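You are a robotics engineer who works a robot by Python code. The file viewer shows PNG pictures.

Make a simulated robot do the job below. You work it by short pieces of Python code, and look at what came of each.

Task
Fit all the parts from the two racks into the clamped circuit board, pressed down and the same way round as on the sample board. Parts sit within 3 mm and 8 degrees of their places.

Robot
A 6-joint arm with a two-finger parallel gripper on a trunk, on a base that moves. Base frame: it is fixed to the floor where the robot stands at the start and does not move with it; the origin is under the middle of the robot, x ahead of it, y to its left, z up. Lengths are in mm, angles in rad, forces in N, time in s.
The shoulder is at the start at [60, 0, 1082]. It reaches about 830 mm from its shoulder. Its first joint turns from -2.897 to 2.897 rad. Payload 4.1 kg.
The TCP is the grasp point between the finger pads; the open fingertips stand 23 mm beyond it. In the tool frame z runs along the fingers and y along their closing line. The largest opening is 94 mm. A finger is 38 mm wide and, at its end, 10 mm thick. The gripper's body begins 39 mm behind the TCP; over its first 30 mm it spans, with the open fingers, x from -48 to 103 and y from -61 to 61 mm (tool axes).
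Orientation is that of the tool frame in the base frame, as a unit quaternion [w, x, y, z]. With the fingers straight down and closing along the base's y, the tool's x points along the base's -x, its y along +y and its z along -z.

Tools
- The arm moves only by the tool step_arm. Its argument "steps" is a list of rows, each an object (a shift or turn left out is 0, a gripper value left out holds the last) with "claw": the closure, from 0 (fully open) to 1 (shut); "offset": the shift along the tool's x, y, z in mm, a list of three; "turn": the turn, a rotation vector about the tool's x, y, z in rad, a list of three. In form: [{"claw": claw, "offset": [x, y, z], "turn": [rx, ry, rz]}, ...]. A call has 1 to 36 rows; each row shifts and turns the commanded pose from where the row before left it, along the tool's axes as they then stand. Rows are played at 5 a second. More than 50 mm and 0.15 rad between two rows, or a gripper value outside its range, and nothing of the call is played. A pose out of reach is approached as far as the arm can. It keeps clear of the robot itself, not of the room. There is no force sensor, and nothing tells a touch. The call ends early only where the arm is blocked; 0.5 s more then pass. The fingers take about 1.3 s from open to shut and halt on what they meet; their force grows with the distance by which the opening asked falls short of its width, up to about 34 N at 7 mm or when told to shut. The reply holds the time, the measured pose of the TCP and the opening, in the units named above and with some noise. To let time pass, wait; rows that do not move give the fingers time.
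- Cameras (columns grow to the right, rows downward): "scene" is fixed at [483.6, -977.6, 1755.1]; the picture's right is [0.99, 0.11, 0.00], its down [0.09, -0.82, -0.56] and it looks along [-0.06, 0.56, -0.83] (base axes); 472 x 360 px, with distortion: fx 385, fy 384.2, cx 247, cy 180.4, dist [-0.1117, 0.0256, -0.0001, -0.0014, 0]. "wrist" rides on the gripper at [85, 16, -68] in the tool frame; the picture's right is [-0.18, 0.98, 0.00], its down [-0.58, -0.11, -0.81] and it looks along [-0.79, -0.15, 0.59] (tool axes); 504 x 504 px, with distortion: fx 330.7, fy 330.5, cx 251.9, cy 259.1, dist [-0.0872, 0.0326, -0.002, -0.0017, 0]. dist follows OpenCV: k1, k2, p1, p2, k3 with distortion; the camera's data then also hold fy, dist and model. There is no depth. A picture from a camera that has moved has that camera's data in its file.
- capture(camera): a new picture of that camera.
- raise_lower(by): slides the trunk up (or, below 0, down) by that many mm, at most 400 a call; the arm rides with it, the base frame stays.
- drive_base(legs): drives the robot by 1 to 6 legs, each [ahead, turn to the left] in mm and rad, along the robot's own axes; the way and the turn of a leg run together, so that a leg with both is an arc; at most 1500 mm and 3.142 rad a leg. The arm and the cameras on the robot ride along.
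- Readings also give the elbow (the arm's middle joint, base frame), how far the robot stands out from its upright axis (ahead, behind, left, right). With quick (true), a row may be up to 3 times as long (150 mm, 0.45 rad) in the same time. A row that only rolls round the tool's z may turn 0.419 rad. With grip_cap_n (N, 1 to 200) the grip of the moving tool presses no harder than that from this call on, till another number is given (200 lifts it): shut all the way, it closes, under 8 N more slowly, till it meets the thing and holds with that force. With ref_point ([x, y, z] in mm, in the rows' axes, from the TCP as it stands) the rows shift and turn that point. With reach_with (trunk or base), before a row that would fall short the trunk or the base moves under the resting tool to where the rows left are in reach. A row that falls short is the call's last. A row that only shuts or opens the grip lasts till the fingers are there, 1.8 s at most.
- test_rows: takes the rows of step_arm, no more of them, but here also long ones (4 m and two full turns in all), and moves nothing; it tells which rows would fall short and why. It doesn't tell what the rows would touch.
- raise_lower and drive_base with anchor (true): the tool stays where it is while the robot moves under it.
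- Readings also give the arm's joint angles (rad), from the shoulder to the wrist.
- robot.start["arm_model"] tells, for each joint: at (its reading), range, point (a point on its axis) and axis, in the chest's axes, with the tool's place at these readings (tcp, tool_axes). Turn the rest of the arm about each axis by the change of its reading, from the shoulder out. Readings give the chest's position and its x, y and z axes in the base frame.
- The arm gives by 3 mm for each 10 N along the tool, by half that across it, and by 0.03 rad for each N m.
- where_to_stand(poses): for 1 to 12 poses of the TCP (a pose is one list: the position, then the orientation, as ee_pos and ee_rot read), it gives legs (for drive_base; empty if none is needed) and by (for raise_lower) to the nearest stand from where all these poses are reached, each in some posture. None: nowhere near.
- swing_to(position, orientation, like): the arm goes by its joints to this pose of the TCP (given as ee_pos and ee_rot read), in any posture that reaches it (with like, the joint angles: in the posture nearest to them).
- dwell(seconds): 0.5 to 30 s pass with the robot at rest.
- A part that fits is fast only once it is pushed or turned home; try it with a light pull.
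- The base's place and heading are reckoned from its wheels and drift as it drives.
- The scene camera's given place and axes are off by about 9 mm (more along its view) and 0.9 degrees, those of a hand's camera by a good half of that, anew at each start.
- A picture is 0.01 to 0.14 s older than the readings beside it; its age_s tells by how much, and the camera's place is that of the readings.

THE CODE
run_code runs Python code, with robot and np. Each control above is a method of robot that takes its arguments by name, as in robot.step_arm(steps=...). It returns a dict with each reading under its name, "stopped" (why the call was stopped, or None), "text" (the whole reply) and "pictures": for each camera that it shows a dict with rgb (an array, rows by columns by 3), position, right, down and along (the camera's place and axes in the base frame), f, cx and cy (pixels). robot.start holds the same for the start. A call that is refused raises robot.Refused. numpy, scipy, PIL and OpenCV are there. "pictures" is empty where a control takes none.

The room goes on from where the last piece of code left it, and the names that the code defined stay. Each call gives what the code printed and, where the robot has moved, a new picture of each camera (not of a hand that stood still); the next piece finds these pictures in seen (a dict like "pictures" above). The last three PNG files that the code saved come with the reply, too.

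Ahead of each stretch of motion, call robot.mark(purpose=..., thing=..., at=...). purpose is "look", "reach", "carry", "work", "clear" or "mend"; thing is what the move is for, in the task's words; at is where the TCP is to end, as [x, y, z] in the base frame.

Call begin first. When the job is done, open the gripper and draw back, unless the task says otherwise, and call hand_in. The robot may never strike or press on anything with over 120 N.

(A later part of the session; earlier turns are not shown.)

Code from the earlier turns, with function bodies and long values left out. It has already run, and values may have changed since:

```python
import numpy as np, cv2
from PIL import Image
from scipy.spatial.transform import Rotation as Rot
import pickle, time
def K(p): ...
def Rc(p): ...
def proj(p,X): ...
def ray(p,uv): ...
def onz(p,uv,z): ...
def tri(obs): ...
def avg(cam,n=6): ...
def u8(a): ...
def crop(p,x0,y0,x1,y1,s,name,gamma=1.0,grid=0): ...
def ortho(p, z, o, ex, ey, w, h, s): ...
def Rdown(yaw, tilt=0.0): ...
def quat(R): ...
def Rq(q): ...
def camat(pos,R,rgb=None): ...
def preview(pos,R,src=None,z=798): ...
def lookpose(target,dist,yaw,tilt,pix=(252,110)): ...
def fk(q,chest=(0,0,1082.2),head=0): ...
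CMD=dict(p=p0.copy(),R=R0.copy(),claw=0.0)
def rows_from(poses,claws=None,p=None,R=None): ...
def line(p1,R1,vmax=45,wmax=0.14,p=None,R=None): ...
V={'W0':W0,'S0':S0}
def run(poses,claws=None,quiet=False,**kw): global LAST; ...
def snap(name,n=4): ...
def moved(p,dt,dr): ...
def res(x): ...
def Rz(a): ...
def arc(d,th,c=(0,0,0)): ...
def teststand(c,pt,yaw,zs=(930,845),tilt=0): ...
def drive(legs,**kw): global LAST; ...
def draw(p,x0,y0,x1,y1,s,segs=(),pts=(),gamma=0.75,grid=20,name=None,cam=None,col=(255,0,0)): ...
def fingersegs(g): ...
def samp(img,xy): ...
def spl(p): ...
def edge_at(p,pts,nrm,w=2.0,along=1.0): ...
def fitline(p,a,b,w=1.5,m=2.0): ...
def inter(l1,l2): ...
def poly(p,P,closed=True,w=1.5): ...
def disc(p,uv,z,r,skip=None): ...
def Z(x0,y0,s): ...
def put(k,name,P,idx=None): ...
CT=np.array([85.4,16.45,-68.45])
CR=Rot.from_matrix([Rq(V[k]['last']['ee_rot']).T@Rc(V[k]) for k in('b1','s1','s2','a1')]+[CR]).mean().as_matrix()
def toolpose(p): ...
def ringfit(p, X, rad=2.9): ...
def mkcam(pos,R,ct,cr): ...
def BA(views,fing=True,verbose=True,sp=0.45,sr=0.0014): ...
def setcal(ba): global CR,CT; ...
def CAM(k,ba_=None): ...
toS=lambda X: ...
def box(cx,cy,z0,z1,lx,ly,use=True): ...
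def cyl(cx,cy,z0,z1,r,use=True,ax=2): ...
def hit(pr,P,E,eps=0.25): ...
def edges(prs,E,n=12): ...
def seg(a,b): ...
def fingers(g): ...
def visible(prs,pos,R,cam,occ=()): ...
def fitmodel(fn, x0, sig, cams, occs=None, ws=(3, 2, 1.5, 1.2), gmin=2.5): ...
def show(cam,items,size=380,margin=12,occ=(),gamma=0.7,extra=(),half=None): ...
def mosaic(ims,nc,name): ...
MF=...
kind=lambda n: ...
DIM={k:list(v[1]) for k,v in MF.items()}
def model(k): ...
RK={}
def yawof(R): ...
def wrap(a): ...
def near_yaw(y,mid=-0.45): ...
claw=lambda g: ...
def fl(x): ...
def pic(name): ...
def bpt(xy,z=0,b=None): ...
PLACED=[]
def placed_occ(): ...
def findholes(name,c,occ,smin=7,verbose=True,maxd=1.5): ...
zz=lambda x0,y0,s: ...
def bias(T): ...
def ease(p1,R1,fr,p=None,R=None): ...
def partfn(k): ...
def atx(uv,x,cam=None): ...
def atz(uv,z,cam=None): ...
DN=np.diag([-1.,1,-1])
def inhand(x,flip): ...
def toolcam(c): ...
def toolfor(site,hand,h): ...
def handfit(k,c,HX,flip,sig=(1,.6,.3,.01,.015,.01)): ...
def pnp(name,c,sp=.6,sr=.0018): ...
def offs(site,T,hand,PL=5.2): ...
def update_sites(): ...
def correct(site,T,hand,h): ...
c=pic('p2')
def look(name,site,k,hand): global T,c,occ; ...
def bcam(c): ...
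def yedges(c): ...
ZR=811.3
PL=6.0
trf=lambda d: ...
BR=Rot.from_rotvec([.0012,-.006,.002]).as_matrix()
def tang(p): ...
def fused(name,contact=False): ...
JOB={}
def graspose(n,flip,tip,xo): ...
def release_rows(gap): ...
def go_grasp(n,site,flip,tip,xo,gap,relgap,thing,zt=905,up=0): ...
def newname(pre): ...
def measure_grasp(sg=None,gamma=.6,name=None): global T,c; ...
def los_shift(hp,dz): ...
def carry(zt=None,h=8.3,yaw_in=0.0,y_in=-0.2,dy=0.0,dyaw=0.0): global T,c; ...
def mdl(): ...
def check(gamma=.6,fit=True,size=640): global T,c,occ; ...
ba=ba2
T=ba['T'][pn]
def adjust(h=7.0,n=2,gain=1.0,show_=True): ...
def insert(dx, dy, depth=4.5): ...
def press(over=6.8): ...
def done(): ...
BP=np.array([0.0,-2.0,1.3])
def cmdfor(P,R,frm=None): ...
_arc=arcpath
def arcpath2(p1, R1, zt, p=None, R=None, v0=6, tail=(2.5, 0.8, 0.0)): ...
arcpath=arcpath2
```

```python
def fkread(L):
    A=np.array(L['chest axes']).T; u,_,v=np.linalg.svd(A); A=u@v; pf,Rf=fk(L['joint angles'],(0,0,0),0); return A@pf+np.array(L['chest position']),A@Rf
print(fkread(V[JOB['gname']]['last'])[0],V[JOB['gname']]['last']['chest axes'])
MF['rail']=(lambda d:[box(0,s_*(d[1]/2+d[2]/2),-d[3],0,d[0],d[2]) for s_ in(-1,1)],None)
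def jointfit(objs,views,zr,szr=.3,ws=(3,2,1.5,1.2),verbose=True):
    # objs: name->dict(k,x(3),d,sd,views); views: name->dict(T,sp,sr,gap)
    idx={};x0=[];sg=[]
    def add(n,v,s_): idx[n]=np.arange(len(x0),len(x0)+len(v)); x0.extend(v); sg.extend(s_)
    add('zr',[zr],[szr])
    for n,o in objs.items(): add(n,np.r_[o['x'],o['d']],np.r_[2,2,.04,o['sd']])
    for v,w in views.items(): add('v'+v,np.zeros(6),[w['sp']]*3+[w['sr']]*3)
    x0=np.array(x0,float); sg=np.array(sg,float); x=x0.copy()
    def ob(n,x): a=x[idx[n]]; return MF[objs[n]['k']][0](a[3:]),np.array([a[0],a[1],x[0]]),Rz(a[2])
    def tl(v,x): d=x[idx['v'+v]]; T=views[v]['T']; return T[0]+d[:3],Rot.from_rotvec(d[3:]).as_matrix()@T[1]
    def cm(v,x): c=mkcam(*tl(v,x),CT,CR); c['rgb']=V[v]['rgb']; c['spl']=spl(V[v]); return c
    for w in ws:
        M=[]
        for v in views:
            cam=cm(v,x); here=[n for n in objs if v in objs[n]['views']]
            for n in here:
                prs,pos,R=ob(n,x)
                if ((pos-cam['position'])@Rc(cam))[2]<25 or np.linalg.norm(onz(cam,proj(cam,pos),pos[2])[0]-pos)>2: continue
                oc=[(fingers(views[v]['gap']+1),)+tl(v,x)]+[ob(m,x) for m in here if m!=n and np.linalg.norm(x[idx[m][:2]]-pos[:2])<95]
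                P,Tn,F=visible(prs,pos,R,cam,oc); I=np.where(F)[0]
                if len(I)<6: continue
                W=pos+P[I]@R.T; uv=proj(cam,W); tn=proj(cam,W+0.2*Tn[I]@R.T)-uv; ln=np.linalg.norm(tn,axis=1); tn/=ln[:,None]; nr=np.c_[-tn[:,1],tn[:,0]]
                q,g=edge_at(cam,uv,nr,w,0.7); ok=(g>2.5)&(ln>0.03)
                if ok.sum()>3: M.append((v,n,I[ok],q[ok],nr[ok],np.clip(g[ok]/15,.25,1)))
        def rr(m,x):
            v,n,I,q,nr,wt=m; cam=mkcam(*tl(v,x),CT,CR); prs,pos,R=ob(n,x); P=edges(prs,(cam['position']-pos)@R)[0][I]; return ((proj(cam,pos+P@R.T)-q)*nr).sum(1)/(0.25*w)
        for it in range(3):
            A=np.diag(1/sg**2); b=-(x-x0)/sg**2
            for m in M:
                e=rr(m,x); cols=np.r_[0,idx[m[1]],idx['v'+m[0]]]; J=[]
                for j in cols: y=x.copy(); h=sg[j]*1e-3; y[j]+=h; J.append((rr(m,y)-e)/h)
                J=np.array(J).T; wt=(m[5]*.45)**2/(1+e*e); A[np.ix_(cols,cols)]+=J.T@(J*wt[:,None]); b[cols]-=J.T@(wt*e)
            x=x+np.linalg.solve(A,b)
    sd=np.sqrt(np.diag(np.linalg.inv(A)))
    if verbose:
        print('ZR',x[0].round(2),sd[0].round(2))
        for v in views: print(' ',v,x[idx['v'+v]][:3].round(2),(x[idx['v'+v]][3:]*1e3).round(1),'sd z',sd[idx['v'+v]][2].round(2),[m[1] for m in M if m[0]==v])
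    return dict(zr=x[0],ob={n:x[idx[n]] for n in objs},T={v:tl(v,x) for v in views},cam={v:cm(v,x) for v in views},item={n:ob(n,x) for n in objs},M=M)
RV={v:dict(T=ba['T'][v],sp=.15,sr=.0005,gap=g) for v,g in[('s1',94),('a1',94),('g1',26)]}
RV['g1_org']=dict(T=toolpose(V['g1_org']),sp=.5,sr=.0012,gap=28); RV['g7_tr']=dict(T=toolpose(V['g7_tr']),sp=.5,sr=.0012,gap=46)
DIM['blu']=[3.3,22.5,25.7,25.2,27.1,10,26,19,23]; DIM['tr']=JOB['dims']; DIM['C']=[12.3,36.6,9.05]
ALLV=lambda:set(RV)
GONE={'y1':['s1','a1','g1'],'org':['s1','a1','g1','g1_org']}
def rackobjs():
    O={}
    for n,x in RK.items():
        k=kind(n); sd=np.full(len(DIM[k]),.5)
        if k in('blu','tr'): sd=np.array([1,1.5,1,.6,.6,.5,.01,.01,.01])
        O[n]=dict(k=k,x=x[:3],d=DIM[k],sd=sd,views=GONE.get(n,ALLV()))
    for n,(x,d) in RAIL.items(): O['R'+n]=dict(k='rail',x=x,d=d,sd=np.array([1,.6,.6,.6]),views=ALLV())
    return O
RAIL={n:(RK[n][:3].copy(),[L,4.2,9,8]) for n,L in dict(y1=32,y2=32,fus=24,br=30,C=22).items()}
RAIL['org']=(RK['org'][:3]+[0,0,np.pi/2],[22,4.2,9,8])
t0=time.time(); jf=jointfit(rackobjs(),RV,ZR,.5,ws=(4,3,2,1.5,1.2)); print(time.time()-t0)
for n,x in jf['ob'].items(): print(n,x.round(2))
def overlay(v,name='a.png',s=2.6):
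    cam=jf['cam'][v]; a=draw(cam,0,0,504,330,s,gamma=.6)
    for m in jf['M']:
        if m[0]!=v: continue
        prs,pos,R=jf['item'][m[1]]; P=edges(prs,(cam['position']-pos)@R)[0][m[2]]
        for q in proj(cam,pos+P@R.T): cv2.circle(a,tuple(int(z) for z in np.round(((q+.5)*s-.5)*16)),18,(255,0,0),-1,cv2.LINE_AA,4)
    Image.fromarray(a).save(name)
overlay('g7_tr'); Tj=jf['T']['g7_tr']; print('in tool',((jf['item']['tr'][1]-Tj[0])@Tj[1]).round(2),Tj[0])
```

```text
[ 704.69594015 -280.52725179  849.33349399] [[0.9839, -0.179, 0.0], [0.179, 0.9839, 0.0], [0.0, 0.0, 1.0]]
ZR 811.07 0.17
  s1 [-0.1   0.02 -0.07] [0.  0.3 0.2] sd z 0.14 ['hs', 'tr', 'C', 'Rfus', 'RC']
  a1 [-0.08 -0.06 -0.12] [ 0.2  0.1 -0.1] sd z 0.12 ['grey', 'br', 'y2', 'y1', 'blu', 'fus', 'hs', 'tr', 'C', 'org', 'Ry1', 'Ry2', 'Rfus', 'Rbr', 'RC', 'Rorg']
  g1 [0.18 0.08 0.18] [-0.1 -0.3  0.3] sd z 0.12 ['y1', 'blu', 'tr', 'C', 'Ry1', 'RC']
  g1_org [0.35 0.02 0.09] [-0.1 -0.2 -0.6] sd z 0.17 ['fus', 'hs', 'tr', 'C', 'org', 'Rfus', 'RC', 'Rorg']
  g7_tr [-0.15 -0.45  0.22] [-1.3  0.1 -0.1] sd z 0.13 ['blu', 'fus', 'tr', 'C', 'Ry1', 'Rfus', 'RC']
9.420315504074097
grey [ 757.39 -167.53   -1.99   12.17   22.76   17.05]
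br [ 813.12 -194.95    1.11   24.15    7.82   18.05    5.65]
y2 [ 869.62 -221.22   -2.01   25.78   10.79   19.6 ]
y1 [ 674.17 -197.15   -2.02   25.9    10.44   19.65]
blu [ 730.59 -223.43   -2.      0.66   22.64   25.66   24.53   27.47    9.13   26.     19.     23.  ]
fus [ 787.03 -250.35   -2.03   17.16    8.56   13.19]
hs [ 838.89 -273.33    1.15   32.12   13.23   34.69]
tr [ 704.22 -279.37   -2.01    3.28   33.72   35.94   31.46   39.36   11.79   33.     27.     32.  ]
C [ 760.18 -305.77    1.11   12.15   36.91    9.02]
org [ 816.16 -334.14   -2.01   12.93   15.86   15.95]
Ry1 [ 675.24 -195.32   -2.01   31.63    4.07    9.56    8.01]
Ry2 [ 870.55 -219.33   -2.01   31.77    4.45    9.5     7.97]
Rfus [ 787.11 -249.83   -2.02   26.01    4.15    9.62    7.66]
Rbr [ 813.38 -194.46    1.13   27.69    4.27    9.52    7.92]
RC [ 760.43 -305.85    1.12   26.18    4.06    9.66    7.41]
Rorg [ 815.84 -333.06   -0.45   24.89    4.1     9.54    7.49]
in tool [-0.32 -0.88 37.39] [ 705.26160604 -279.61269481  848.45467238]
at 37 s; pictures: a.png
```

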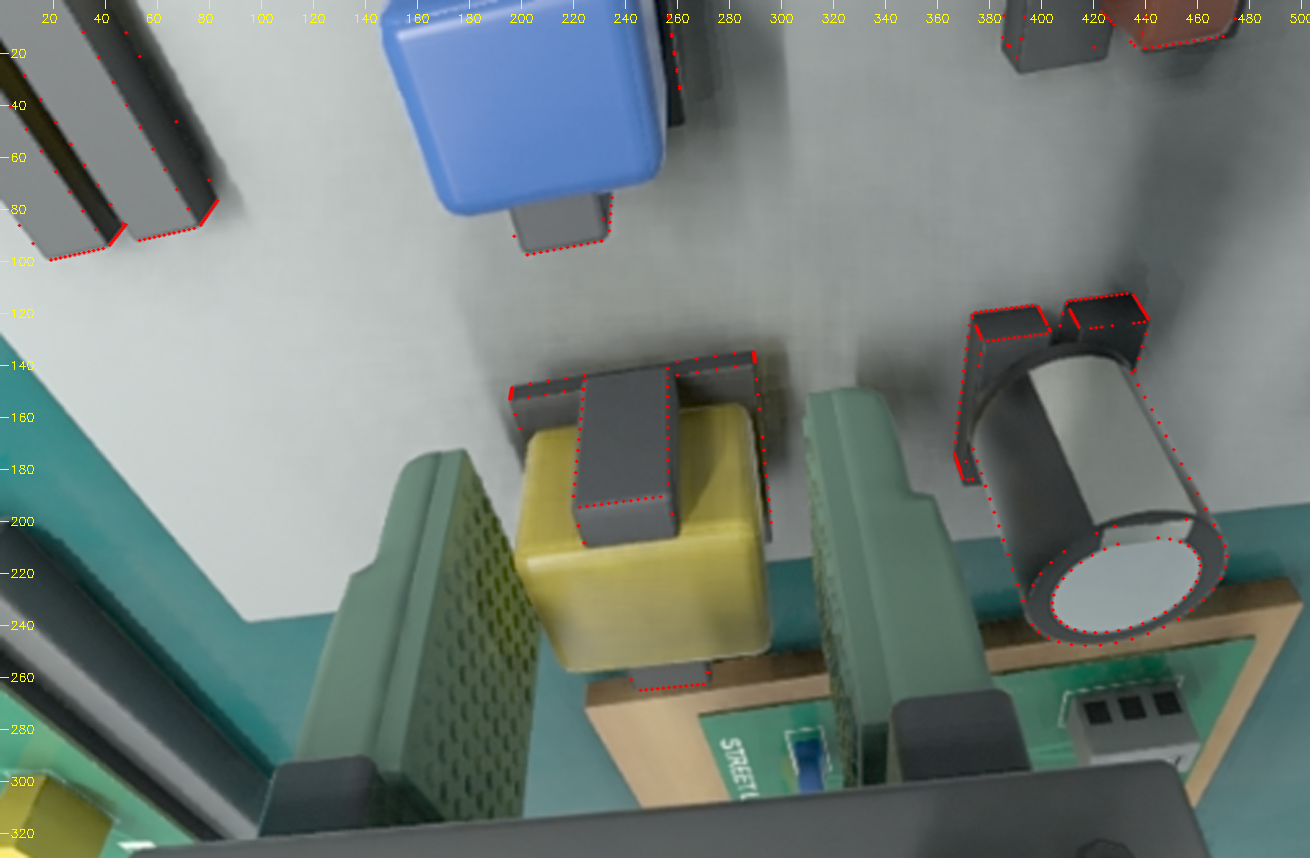

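```python
def adopt(jf):
    global ZR
    ZR=jf['zr']
    for n,x in jf['ob'].items():
        if n[0]=='R' and n[1:] in RAIL: RAIL[n[1:]]=(x[:3].copy(),list(x[3:]))
        else:
            RK[n]=x[:3].copy(); RDIM[n]=list(x[3:])
RDIM={}; adopt(jf)
DIM['tr']=RDIM['tr']; DIM['C']=RDIM['C']; DIM['fus']=RDIM['fus']; DIM['br']=RDIM['br']; DIM['hs']=RDIM['hs']; DIM['grey']=RDIM['grey']
def measure_held(gamma=.6,sgd=.15,new=True):
    global c,T,jf
    J=JOB; n,k,flip=J['n'],J['k'],J['flip']
    if new: J['hname']=newname('h'); c=pic(J['hname']); GONE[n]=list(RV); RV[J['hname']]=dict(T=toolpose(V[J['hname']]),sp=.5,sr=.0012,gap=c['gap']+1.5)
    name=J['hname']; O=rackobjs()
    if 'R'+n in O: O['R'+n]['views']=set(RV)-{name}
    jf=jointfit(O,RV,ZR,.3,ws=(2.5,1.5,1.2),verbose=False); adopt(jf); T=jf['T'][name]; c.update(jf['cam'][name]); c['T']=T
    print('ZR',round(ZR,2),'tool-cmd',(T[0]-CMD['p']).round(2),'read corr',(T[0]-RV[name]['T'][0]).round(2),[m[1] for m in jf['M'] if m[0]==name],'gap',c['gap'])
    t=toolcam(c); oc=[(fingers(c['gap']+3.0),np.zeros(3),np.eye(3))]; d0=np.array(RDIM[n]); x=RK[n]
    hp=(np.r_[x[:2],ZR]-T[0])@T[1]; rv=Rot.from_matrix(T[1].T@Rz(x[2])@(DN@Rz(np.pi*flip)).T).as_rotvec(); print('before closing',hp.round(2),(rv*1e3).round(1))
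    fn=lambda x:(MF[k][0](x[6:]),)+inhand(x,flip); rnd=k in('c','C')
    x,sd,e=fitmodel(fn,np.r_[hp[0],-.1,hp[2],0,rv[1],rv[2] if rnd else 0,d0],np.r_[1,.5,.05,.003,.002,.005,np.full(len(d0),sgd)],[t],[oc])
    print('held',x[:3].round(2),(x[3:6]*1e3).round(1),'dims',x[6:].round(2),sd[:2].round(2),e)
    J.update(hp=x[:3].copy(),rv=x[3:6].copy(),dims=list(x[6:]))
    Image.fromarray(show(t,[fn(x)],600,22,oc,gamma)).save('a.png')
def carry(zt=None,h=8.3,yaw_in=0.0):
    J=JOB; J['HX']=np.array([*J['hp'],0,J['rv'][1],yaw_in]); hand=inhand(J['HX'],J['flip'])
    P,R=toolfor(J['site'],hand,h); Pc,Rc_=cmdfor(P,R); zt=zt or 866+J['hp'][2]
    path=arcpath(Pc,Rc_,zt,v0=4)
    t=robot.test_rows(steps=rows_from(path))['text']; assert t.startswith('every'),t
    robot.mark(purpose='carry',thing=J['thing'],at=fl(toolfor(J['site'],hand,0)[0])); print(len(path),'rows')
    run(path); check()
r=run([(CMD['p'],CMD['R'])],[1.0])
measure_held()
```

```text
t 38.1 stop None pos [705.6, -279.0, 848.2] err [ 0.6 -2.   2.2] [ 0.0046 -0.0038  0.0008] gap 32.5 q [0.351, 0.834, 0.0, 1.628, 0.005, 0.682, 1.463] chest [218.5, -19.4, 1082.7]
h8_tr tool-cmd [ 0.5 -2.2  2.4] [ 6.1 -4.   0.8]
ZR 811.43 tool-cmd [ 0.42 -2.47  2.47] read corr [-0.11 -0.27  0.11] ['blu', 'fus', 'C', 'Ry1', 'Rfus', 'RC'] gap 32.5
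before closing [-0.47 -0.98 37.04] [-4.  -3.5 17.5]
held [-0.19 -0.15 37.04] [-2.3 -3.6 -2.3] dims [ 3.37 34.45 35.79 31.13 39.47 11.81 33.   27.   32.  ] [0.1  0.07] 0.51
at 38 s; pictures: scene, wrist, a.png
```

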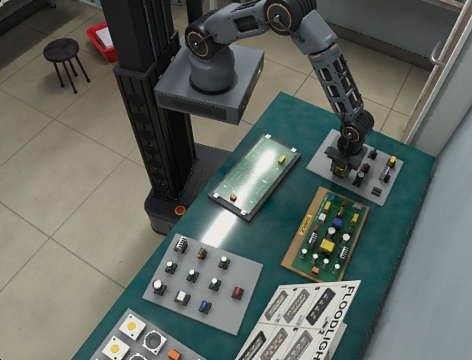

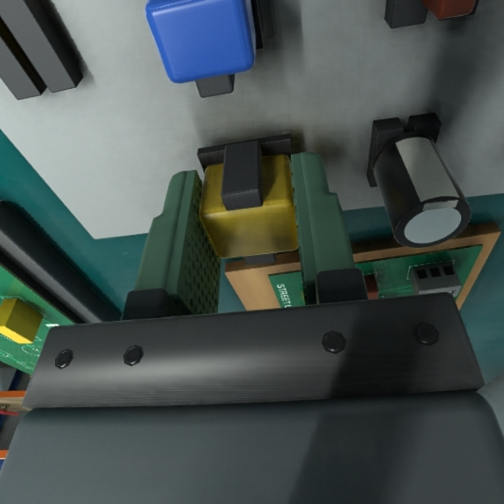

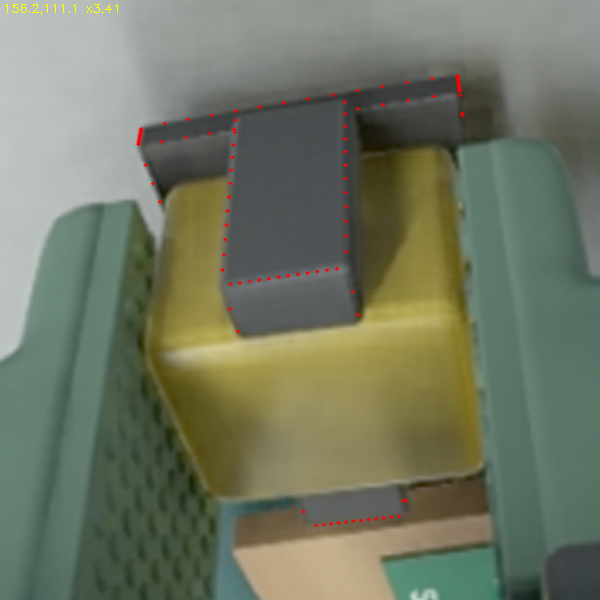

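```python
JOB['hp']=los_shift(JOB['hp'],0.12)
carry(zt=903)
```

```text
14 rows
t 41.0 stop None pos [433.1, -362.0, 867.4] err [ 0.3 -2.9  0.7] [ 0.0071 -0.0037  0.0033] gap 32.6 q [0.958, 0.529, 0.0, 2.166, 0.007, 0.452, 0.915] chest [218.5, -19.5, 1082.7]
p9_tr tool-cmd [ 0.2 -2.8  1.4] [ 6.5 -4.1  3.7]
hand fit - assumed [-0.06 -0.18  0.01] [-4.3 -0.2 -2.3] [0.09 0.07] 0.41
pnp n 11 [-0.87  0.57 -0.23] [-1.1 -0.6 -0.9] rms px 0.11
tr origin off [ 0.4  -0.59  8.19] tips off [ 0.38 -0.61  2.19] rot mrad [-3.1  3.1  0.8]
bias [-0.66 -2.23  1.19] [ 5.4 -4.8  2.8]
at 41 s; pictures: scene, wrist, a.png
```

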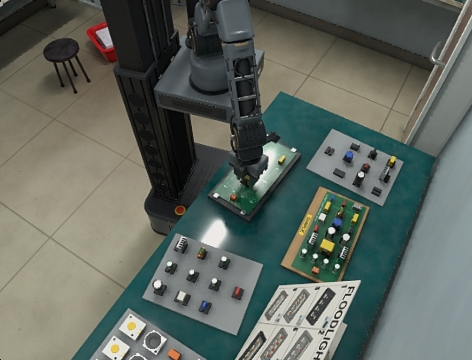

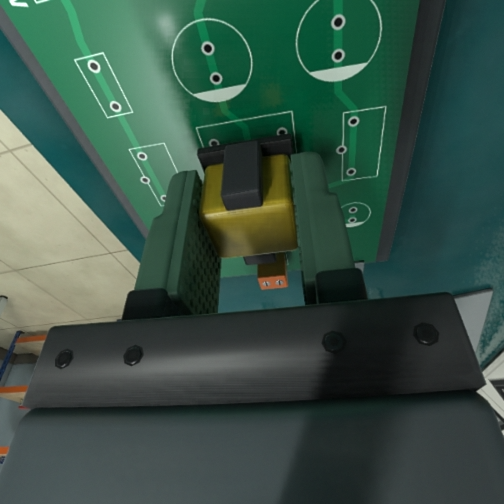

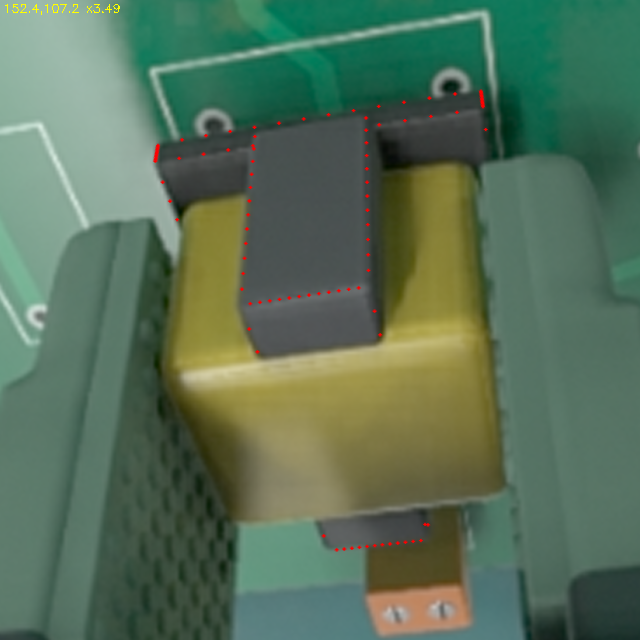

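```python
insert(-0.2,0.45)
```

```text
t 42.3 stop None pos [433.0, -361.3, 860.9] err [-0.3 -2.2  0.9] [ 0.0043 -0.003   0.0033] gap 32.6 q [0.956, 0.548, 0.0, 2.164, 0.007, 0.435, 0.916] chest [218.5, -19.5, 1082.7]
p10_tr tool-cmd [-0.4 -1.8  1.7] [ 4.3 -4.5  2.7]
hand fit - assumed [-0.   -0.07 -0.  ] [-6.4  0.1 -2.7] [0.08 0.08] 0.54
pnp n 11 [ 0.06 -0.56 -0.05] [-0.6 -0.9 -0.1] rms px 0.11
tr origin off [0.21 0.2  1.94] tips off [ 0.19  0.19 -4.06] rot mrad [-1.7  2.   0.6]
bias [-0.39 -2.33  1.63] [ 3.8 -5.4  2.6]
at 42 s; pictures: scene, wrist, a.png
```

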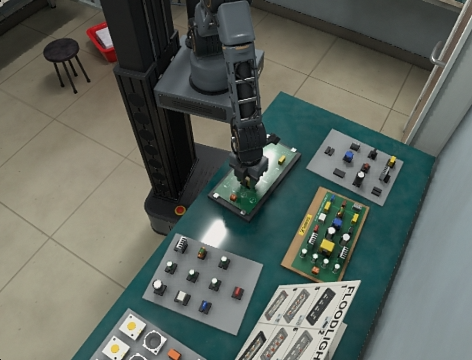

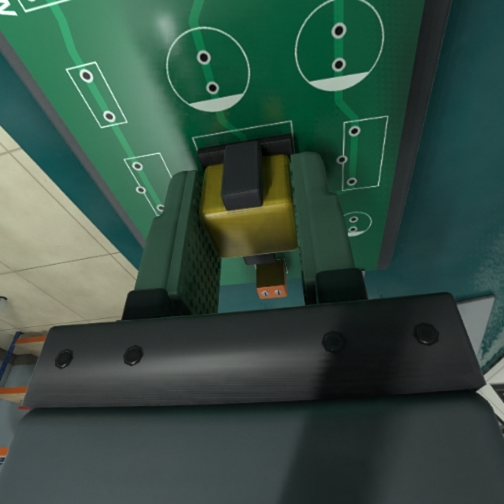

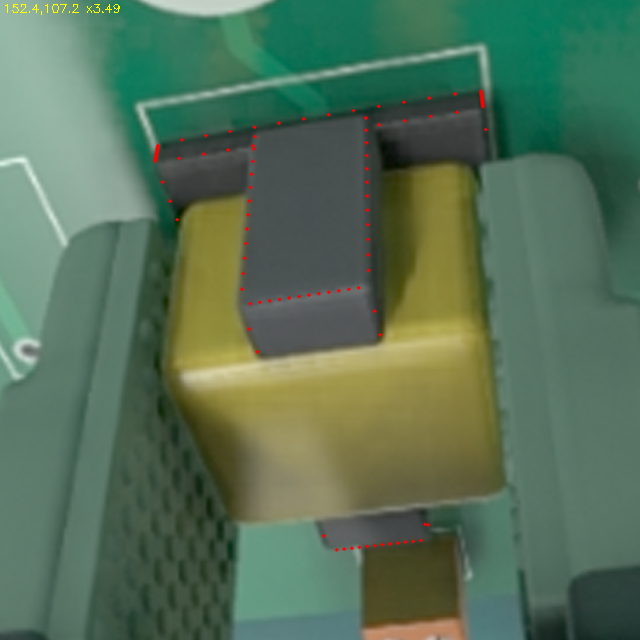

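```python
press()
```

```text
t 43.1 stop None pos [433.5, -361.1, 858.9] err [ 0.2 -2.   7.2] [ 0.006  -0.002   0.0033] gap 32.6 q [0.956, 0.559, 0.0, 2.159, 0.005, 0.429, 0.918] chest [219.3, -17.7, 1082.2]
p11_tr tool-cmd [-0.1 -2.2  7.4] [ 5.2 -3.3  3.5]
hand fit - assumed [ 0.   -0.21 -0.01] [-2.6 -2.8 -0.6] [0.07 0.09] 0.48
pnp n 11 [-0.36  0.1   0.05] [-1.1 -1.1 -0.8] rms px 0.11
tr origin off [-0.01  0.01 -0.51] tips off [-0.02 -0.01 -6.51] rot mrad [-2.7  1.8  0.7]
bias [-0.42 -2.07  7.49] [ 4.1 -4.5  2.7]
at 43 s; pictures: scene, wrist, a.png
```

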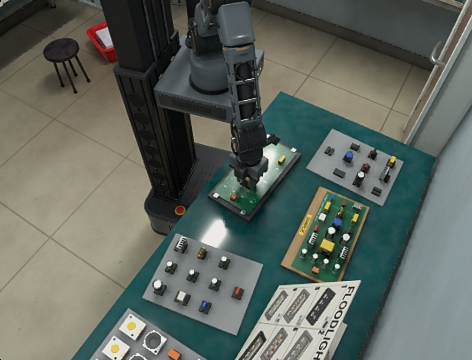

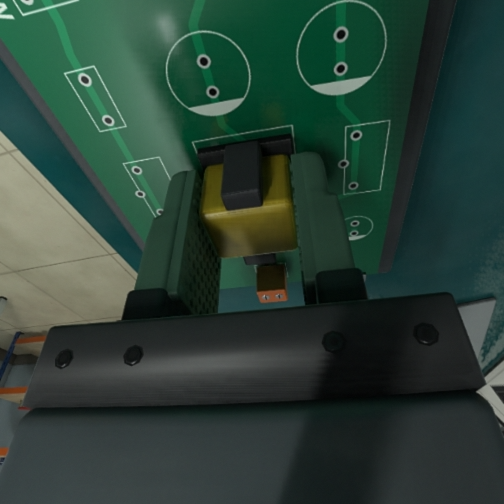

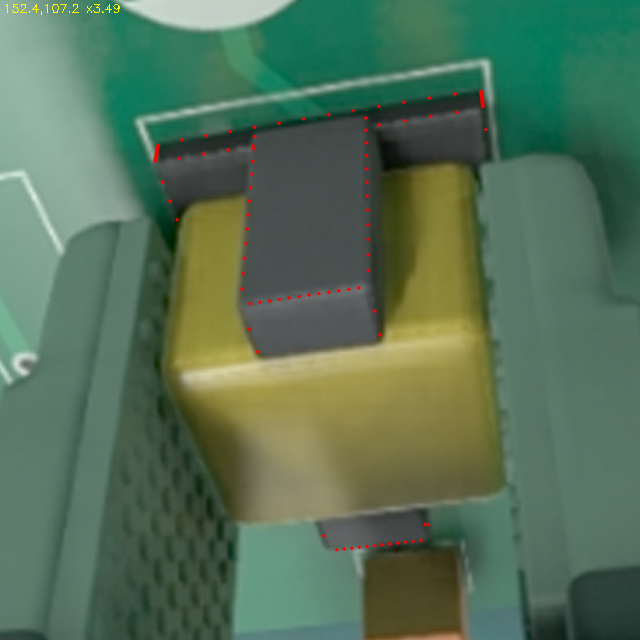

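```python
done()
def go_grasp(n,site,flip,tip,xo,gap,relgap,thing,zt=905,up=0,close=True):
    JOB.clear(); JOB.update(n=n,site=site,flip=flip,tip=tip,xo=xo,k=kind(n),thing=thing)
    G,R=graspose(n,flip,tip,xo); P,Rc_=cmdfor(G+[0,0,up],R)
    ps,cl=release_rows(relgap) if relgap else ([],[])
    p=ps[-1][0] if ps else CMD['p']; path=arcpath(P,Rc_,zt,p=p,v0=6); cl2=[None]*len(path); cl2[[i for i,(q,_) in enumerate(path) if q[2]>min(zt-8,max(z[0][2] for z in path)-1)][0]]=claw(gap)
    if close: path=path+[path[-1]]; cl2=cl2+[1.0]
    t=robot.test_rows(steps=rows_from(ps+path))['text']; assert t.startswith('every'),t
    robot.mark(purpose='reach',thing=thing,at=fl(G)); print(len(ps+path),'rows')
    return run(ps+path,cl+cl2)
BR=Rot.from_rotvec([.003,-.004,.002]).as_matrix(); BP=np.array([0.0,-2.2,1.5])
DIM['blu']=[3,22.6,25.7,24.8,27.4,9.4,26,19,23]
r=go_grasp('blu','blu',0,10,2,38,39,'blue choke',zt=900)
measure_held(sgd=.3)
```

```text
placed ['y2', 'org', 'tr']
18 rows
t 47.7 stop None pos [730.6, -225.5, 845.3] err [ 0.8 -2.5  2.4] [ 0.0024 -0.0068  0.0002] gap 21.8 q [0.227, 0.833, 0.0, 1.644, -0.003, 0.661, 1.602] chest [220.4, -18.8, 1082.7]
h12_blu tool-cmd [ 0.8 -1.7  2.6] [ 1.3 -6.5  0.7]
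ZR 811.59 tool-cmd [ 0.51 -2.25  3.16] read corr [-0.26 -0.57  0.57] ['grey', 'br', 'fus', 'C', 'Ry1', 'Rfus', 'Rbr', 'RC', 'Rorg'] gap 21.8
before closing [ 1.95 -0.56 34.5 ] [2.4 1.  0.5]
held [ 2.   -0.31 34.5 ] [-0.6  1.  -2. ] dims [ 3.33 22.74 25.7  23.98 27.41  8.75 26.   19.   23.  ] [0.15 0.08] 0.4
at 48 s; pictures: scene, wrist, a.png
```

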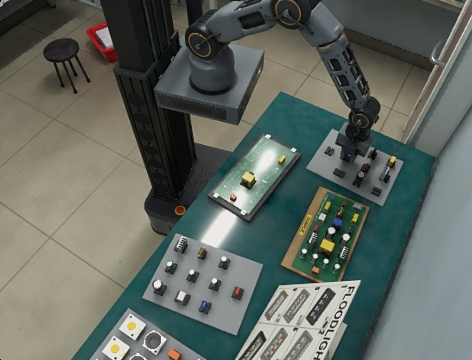

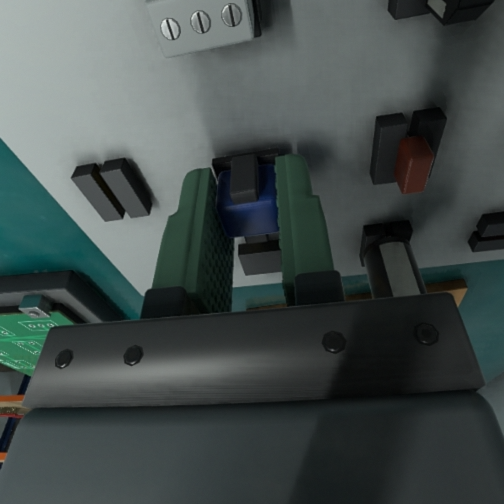

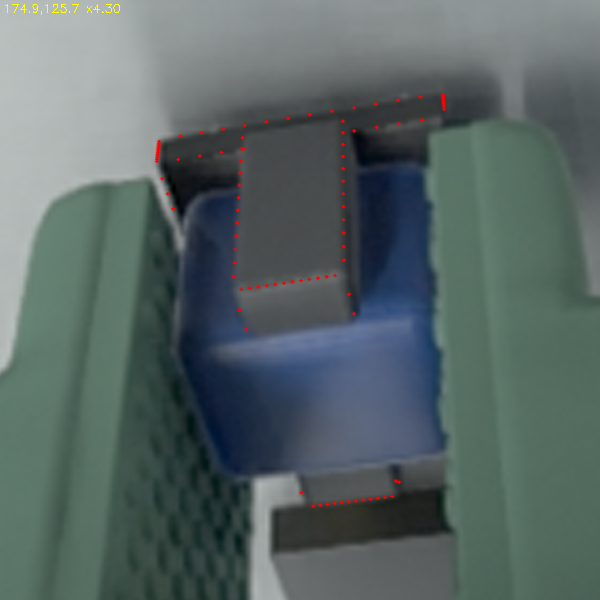

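```python
JOB['hp']=los_shift(JOB['hp'],-0.15)
carry(zt=900)
```

```text
13 rows
t 50.6 stop None pos [469.5, -291.0, 863.7] err [-0.9 -2.3 -0. ] [ 0.0012 -0.0038 -0.0028] gap 21.8 q [0.759, 0.464, 0.0, 2.321, -0.003, 0.356, 1.127] chest [220.4, -18.9, 1082.7]
p13_blu tool-cmd [-0.9 -2.3  1.2] [ 3.4 -3.7 -2.4]
hand fit - assumed [0.06 0.   0.01] [ 2.1  0.5 -2.1] [0.09 0.06] 0.42
pnp n 15 [ 0.01 -0.02  0.08] [-0.2  0.3 -0.7] rms px 0.11
blu origin off [ 0.55 -0.71  8.03] tips off [ 0.55 -0.72  2.03] rot mrad [-0.7 -0.1 -5.1]
bias [-0.88 -2.36  1.23] [ 3.2 -3.4 -3.1]
at 51 s; pictures: scene, wrist, a.png
```

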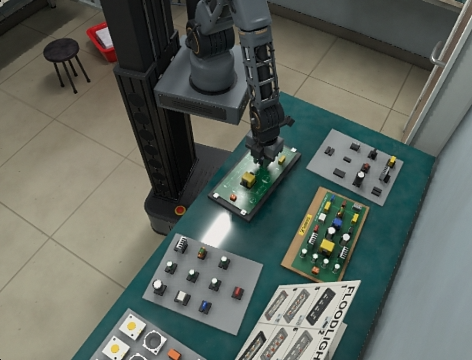

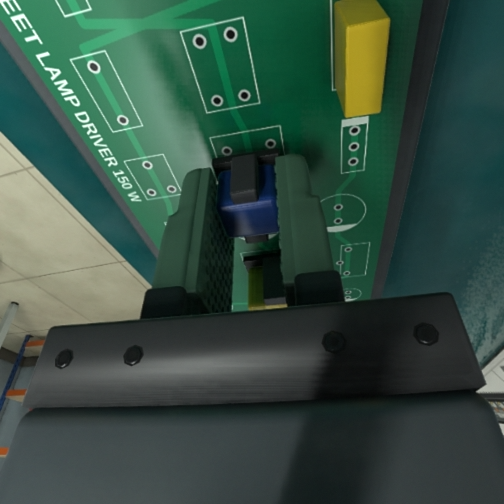

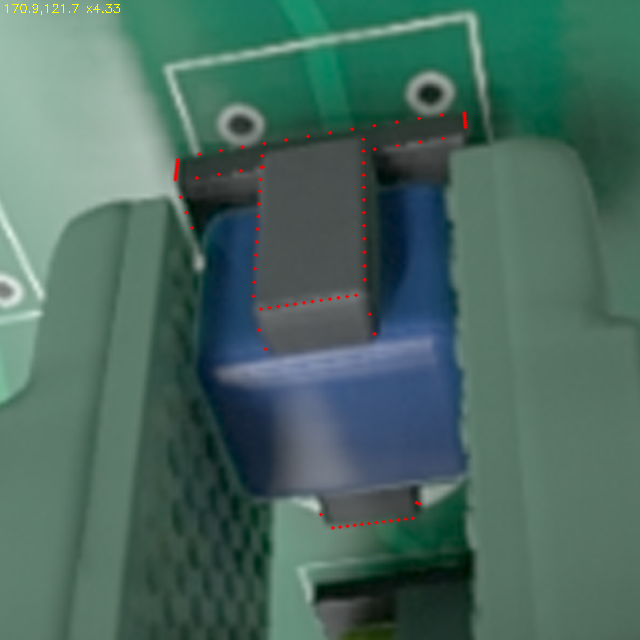

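```python
insert(-0.35,0.45)
```

```text
t 51.9 stop None pos [471.2, -291.1, 859.6] err [ 0.3 -2.5  2.4] [ 0.0012 -0.0038  0.0016] gap 21.8 q [0.756, 0.48, 0.0, 2.318, -0.002, 0.342, 1.122] chest [220.2, -18.7, 1082.7]
p14_blu tool-cmd [-0.1 -1.7  2.9] [ 1.9 -4.3  3.1]
hand fit - assumed [-0.04  0.07  0.01] [-1.2 -0.7 -3.1] [0.08 0.08] 0.49
pnp n 15 [-0.35 -0.38  0.54] [0.1 0.1 0.4] rms px 0.11
blu origin off [-0.17  0.    3.72] tips off [-0.16  0.01 -2.28] rot mrad [ 0.7 -0.8  1.5]
bias [-0.48 -2.12  3.45] [ 2.  -4.2  3.5]
at 52 s; pictures: scene, wrist, a.png
```

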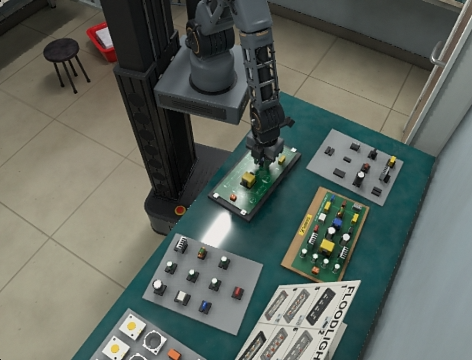

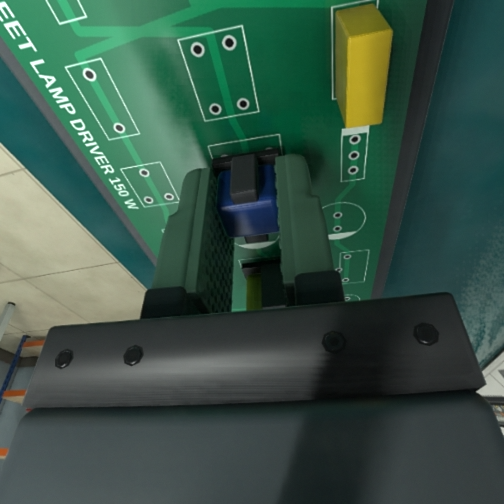

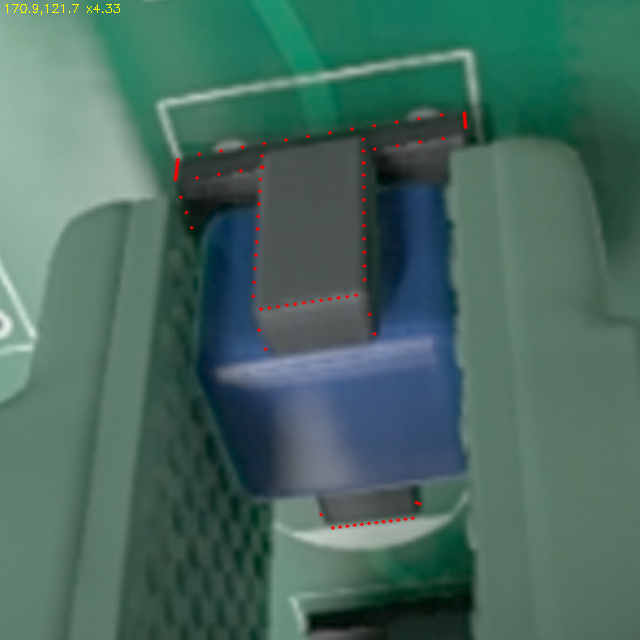

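```python
press()
```

```text
t 52.6 stop None pos [471.3, -290.0, 856.8] err [ 0.4 -1.4  7.9] [ 0.0005 -0.0066  0.0016] gap 21.8 q [0.757, 0.494, 0.0, 2.314, 0.0, 0.33, 1.121] chest [218.6, -19.3, 1082.6]
p15_blu tool-cmd [-0.6 -1.4  8.5] [ 1.5 -7.   2.9]
hand fit - assumed [ 0.01 -0.07  0.01] [ 1.7  0.7 -1.1] [0.07 0.08] 0.51
pnp n 14 [-0.01 -0.64 -0.64] [-0.1  0.8  0.1] rms px 0.11
blu origin off [-0.18 -0.02 -0.16] tips off [-0.18 -0.   -6.16] rot mrad [ 2.6 -0.4  1. ]
bias [-0.56 -2.08  7.84] [ 1.4 -6.1  3. ]
at 53 s; pictures: scene, wrist, a.png
```

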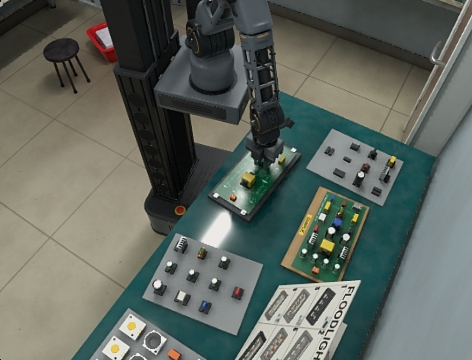

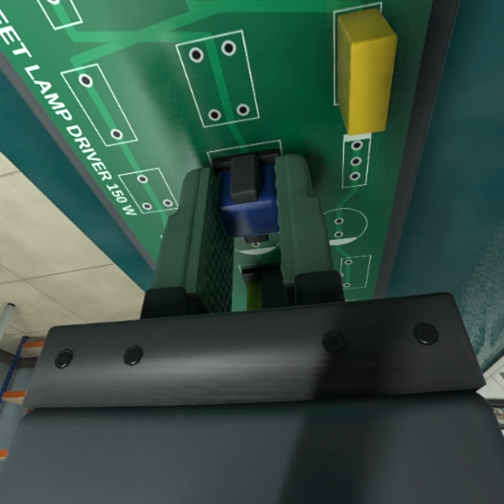

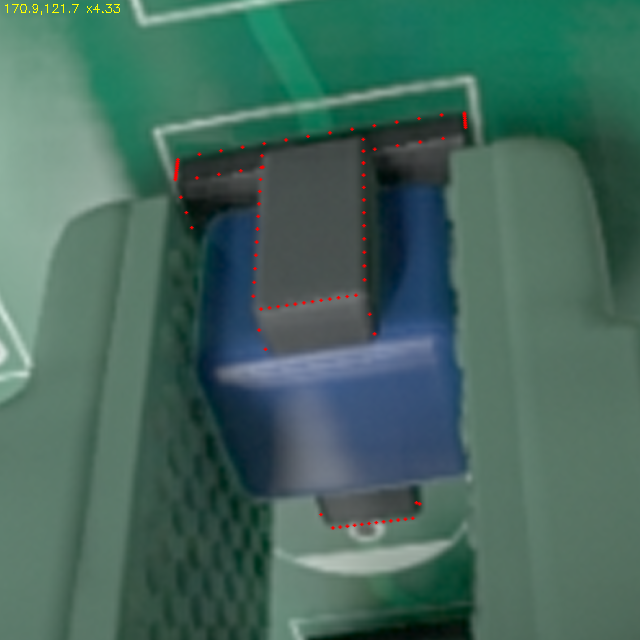

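```python
done()
hand=inhand([4,-.2,29,0,0,0],0)
print(robot.test_rows(steps=rows_from([(CMD['p']+[0,0,50],CMD['R']),toolfor('y1',hand,45),toolfor('y1',hand,-7)]))['text'])
r=go_grasp('y2','y1',0,6,4,24,30,'yellow capacitor',zt=895)
measure_held(sgd=.1)
```

```text
placed ['y2', 'org', 'tr', 'blu']
every row is in reach
19 rows
t 57.2 stop None pos [868.5, -224.1, 843.9] err [ 0.7 -1.9  4.8] [0.0042 0.0015 0.0018] gap 10.2 q [0.138, 1.244, 0.0, 0.82, 0.0, 1.082, 1.686] chest [220.8, -18.8, 1081.8]
h16_y2 tool-cmd [ 0.5 -1.7  4.5] [5.2 0.7 2.5]
ZR 811.64 tool-cmd [ 0.17 -1.58  4.44] read corr [-0.28  0.13 -0.04] ['grey', 'br', 'fus', 'hs', 'Ry1', 'Rfus', 'Rbr'] gap 10.2
before closing [ 3.38  0.27 31.89] [-5.7 -0.   0.5]
held [ 3.02 -0.71 31.89] [-0.4 -0.1 -0.7] dims [25.67 10.64 19.51] [0.08 0.07] 0.57
at 57 s; pictures: scene, wrist, a.png
```

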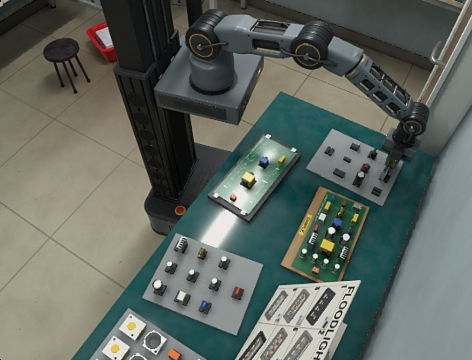

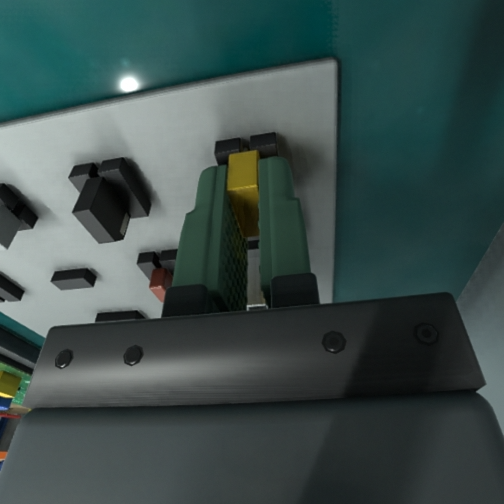

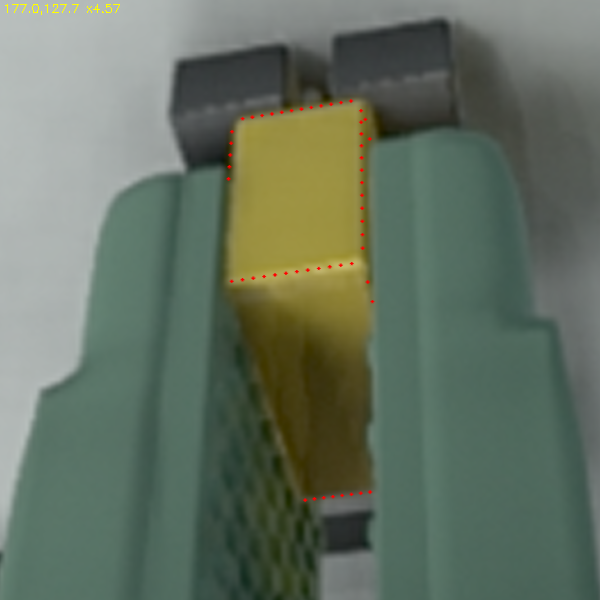

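```python
tcm=mkcam(np.zeros(3),np.eye(3),CT,CR)
print(atz((244.3,154.4),32.45,tcm))
crop(c,230,138,262,162,20,'b.png',gamma=.6,grid=5)
JOB['hp'][1]=-0.28
carry(zt=900)
crop(c,225,128,270,165,16,'c.png',gamma=.7,grid=5)
```

```text
[14.09291994 -0.15464815 32.45      ]
17 rows
t 60.8 stop None pos [447.9, -236.3, 862.3] err [-1.6 -1.8  1.1] [-0.0004 -0.0061 -0.0011] gap 10.1 q [0.705, 0.384, 0.0, 2.515, 0.002, 0.239, 1.176] chest [220.7, -18.9, 1081.8]
p17_y2 tool-cmd [-0.9 -2.2  1.8] [ 0.2 -6.4 -1. ]
hand fit - assumed [-0.02 -0.15  0.01] [ 0.4 -3.9 -0.2] [0.08 0.08] 0.6
pnp n 15 [-0.44  0.04 -0.13] [ 0.5  1.  -1.6] rms px 0.08
y1 origin off [ 0.66 -1.14  8.42] tips off [ 0.67 -1.13  2.42] rot mrad [ 2.4 -1.4 -4.6]
bias [-1.38 -2.17  1.62] [ 0.7 -5.5 -2.6]
at 61 s; pictures: scene, wrist, b.png, a.png, c.png
```

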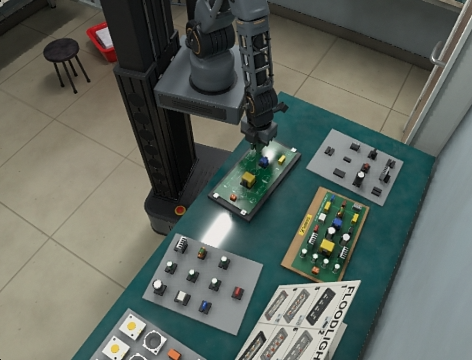

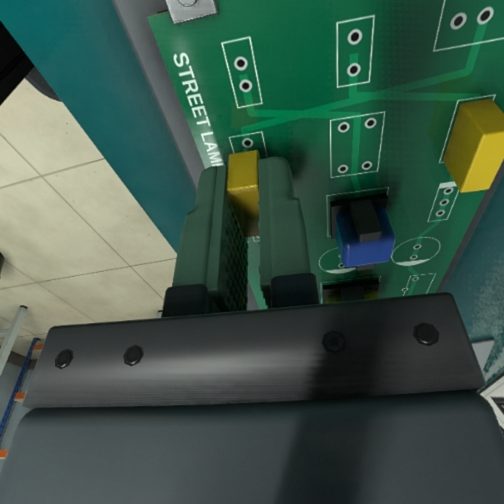

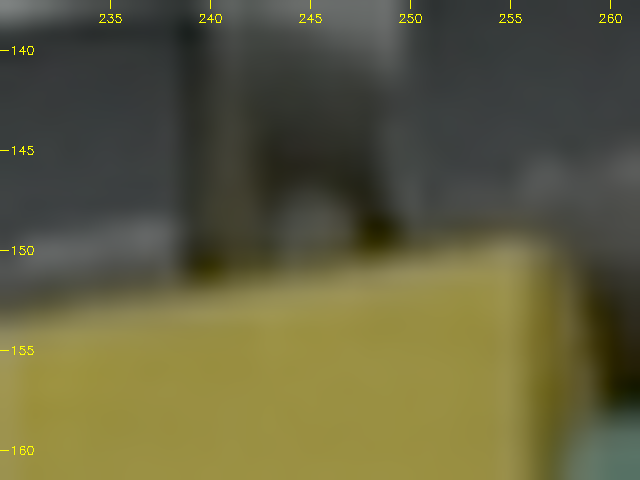

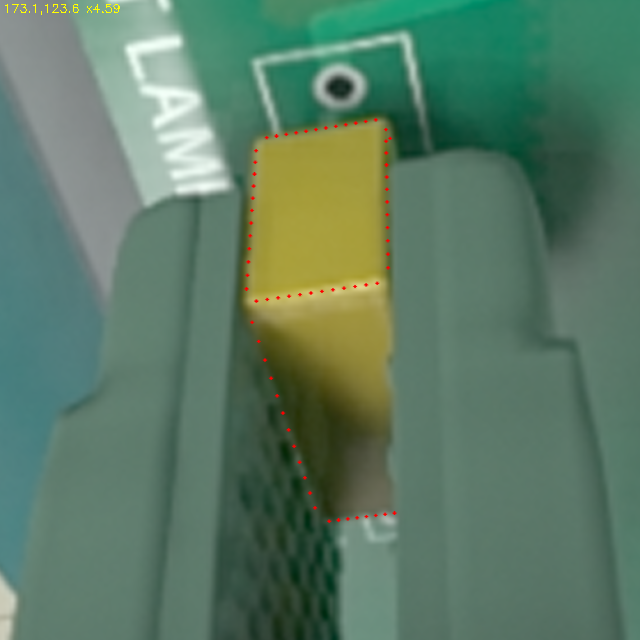

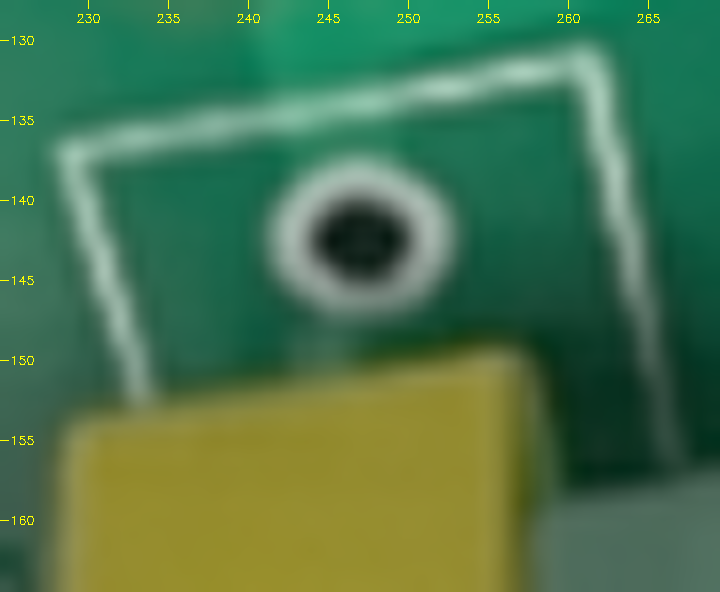

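```python
print(atz((245.0,146.8),37.89,tcm))
insert(-0.4,0.72)
```

```text
[13.58651214 -0.06490371 37.89      ]
t 62.2 stop None pos [449.6, -237.0, 856.3] err [-0.7 -2.6  2. ] [ 0.0006 -0.0078 -0.0011] gap 10.1 q [0.702, 0.408, 0.0, 2.506, 0.003, 0.223, 1.176] chest [220.5, -18.6, 1081.8]
p18_y2 tool-cmd [-1.3 -1.9  2.5] [ 1.7 -7.4 -0.8]
hand fit - assumed [ 0.03 -0.17  0.01] [ 0.5 -4.8 -0.4] [0.09 0.09] 0.6
pnp n 14 [ 0.14 -0.35  0.63] [ 0.5  1.6 -0.7] rms px 0.09
y1 origin off [ 0.22 -0.21  2.96] tips off [ 0.22 -0.2  -3.04] rot mrad [ 2.   0.1 -3.5]
bias [-1.18 -2.28  3.08] [ 2.1 -5.8 -1.5]
at 62 s; pictures: scene, wrist, a.png
```

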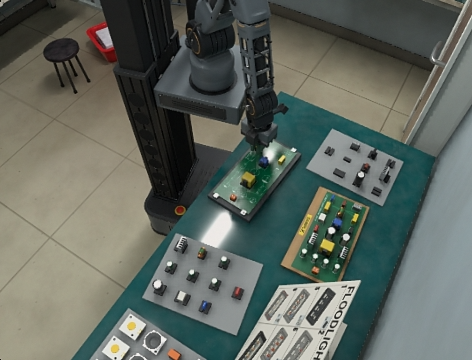

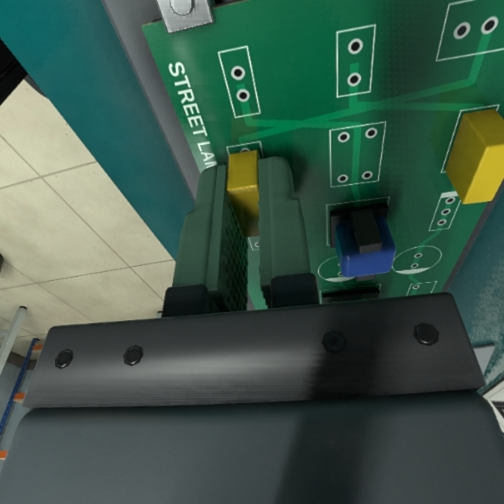

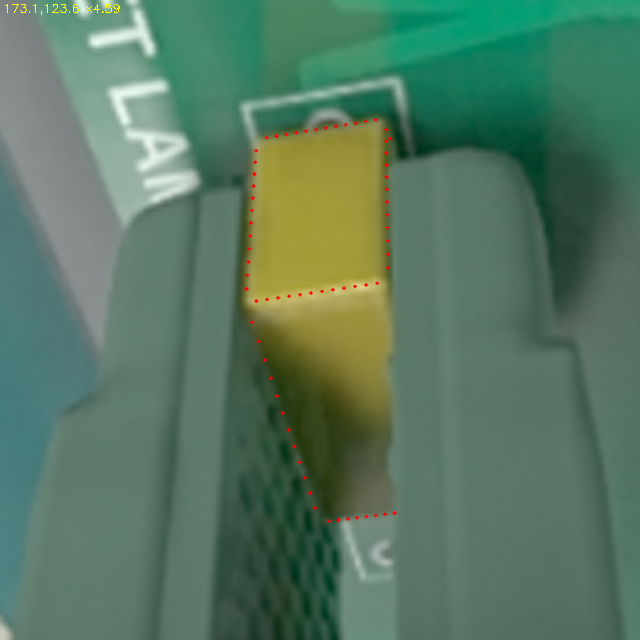

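```python
press()
```

```text
t 63.0 stop None pos [449.0, -236.0, 854.2] err [-1.3 -1.6  7.8] [ 0.0013 -0.005  -0.0011] gap 10.1 q [0.7, 0.424, 0.0, 2.503, 0.0, 0.213, 1.18] chest [219.1, -19.5, 1083.1]
p19_y2 tool-cmd [-1.8 -1.6  8.2] [ 2.4 -5.7 -0.1]
hand fit - assumed [ 0.35 -0.28 -0.  ] [ 1.2 -1.1 -0.6] [0.08 0.08] 0.57
pnp n 13 [ 0.78 -0.58 -0.65] [-0.1  1.4 -0.6] rms px 0.09
y1 origin off [ 0.1  -0.16 -0.5 ] tips off [ 0.1  -0.16 -6.5 ] rot mrad [ 0.6 -0.4 -2.7]
bias [-1.03 -2.2   7.5 ] [ 2.3 -4.3 -0.7]
at 63 s; pictures: scene, wrist, a.png
```

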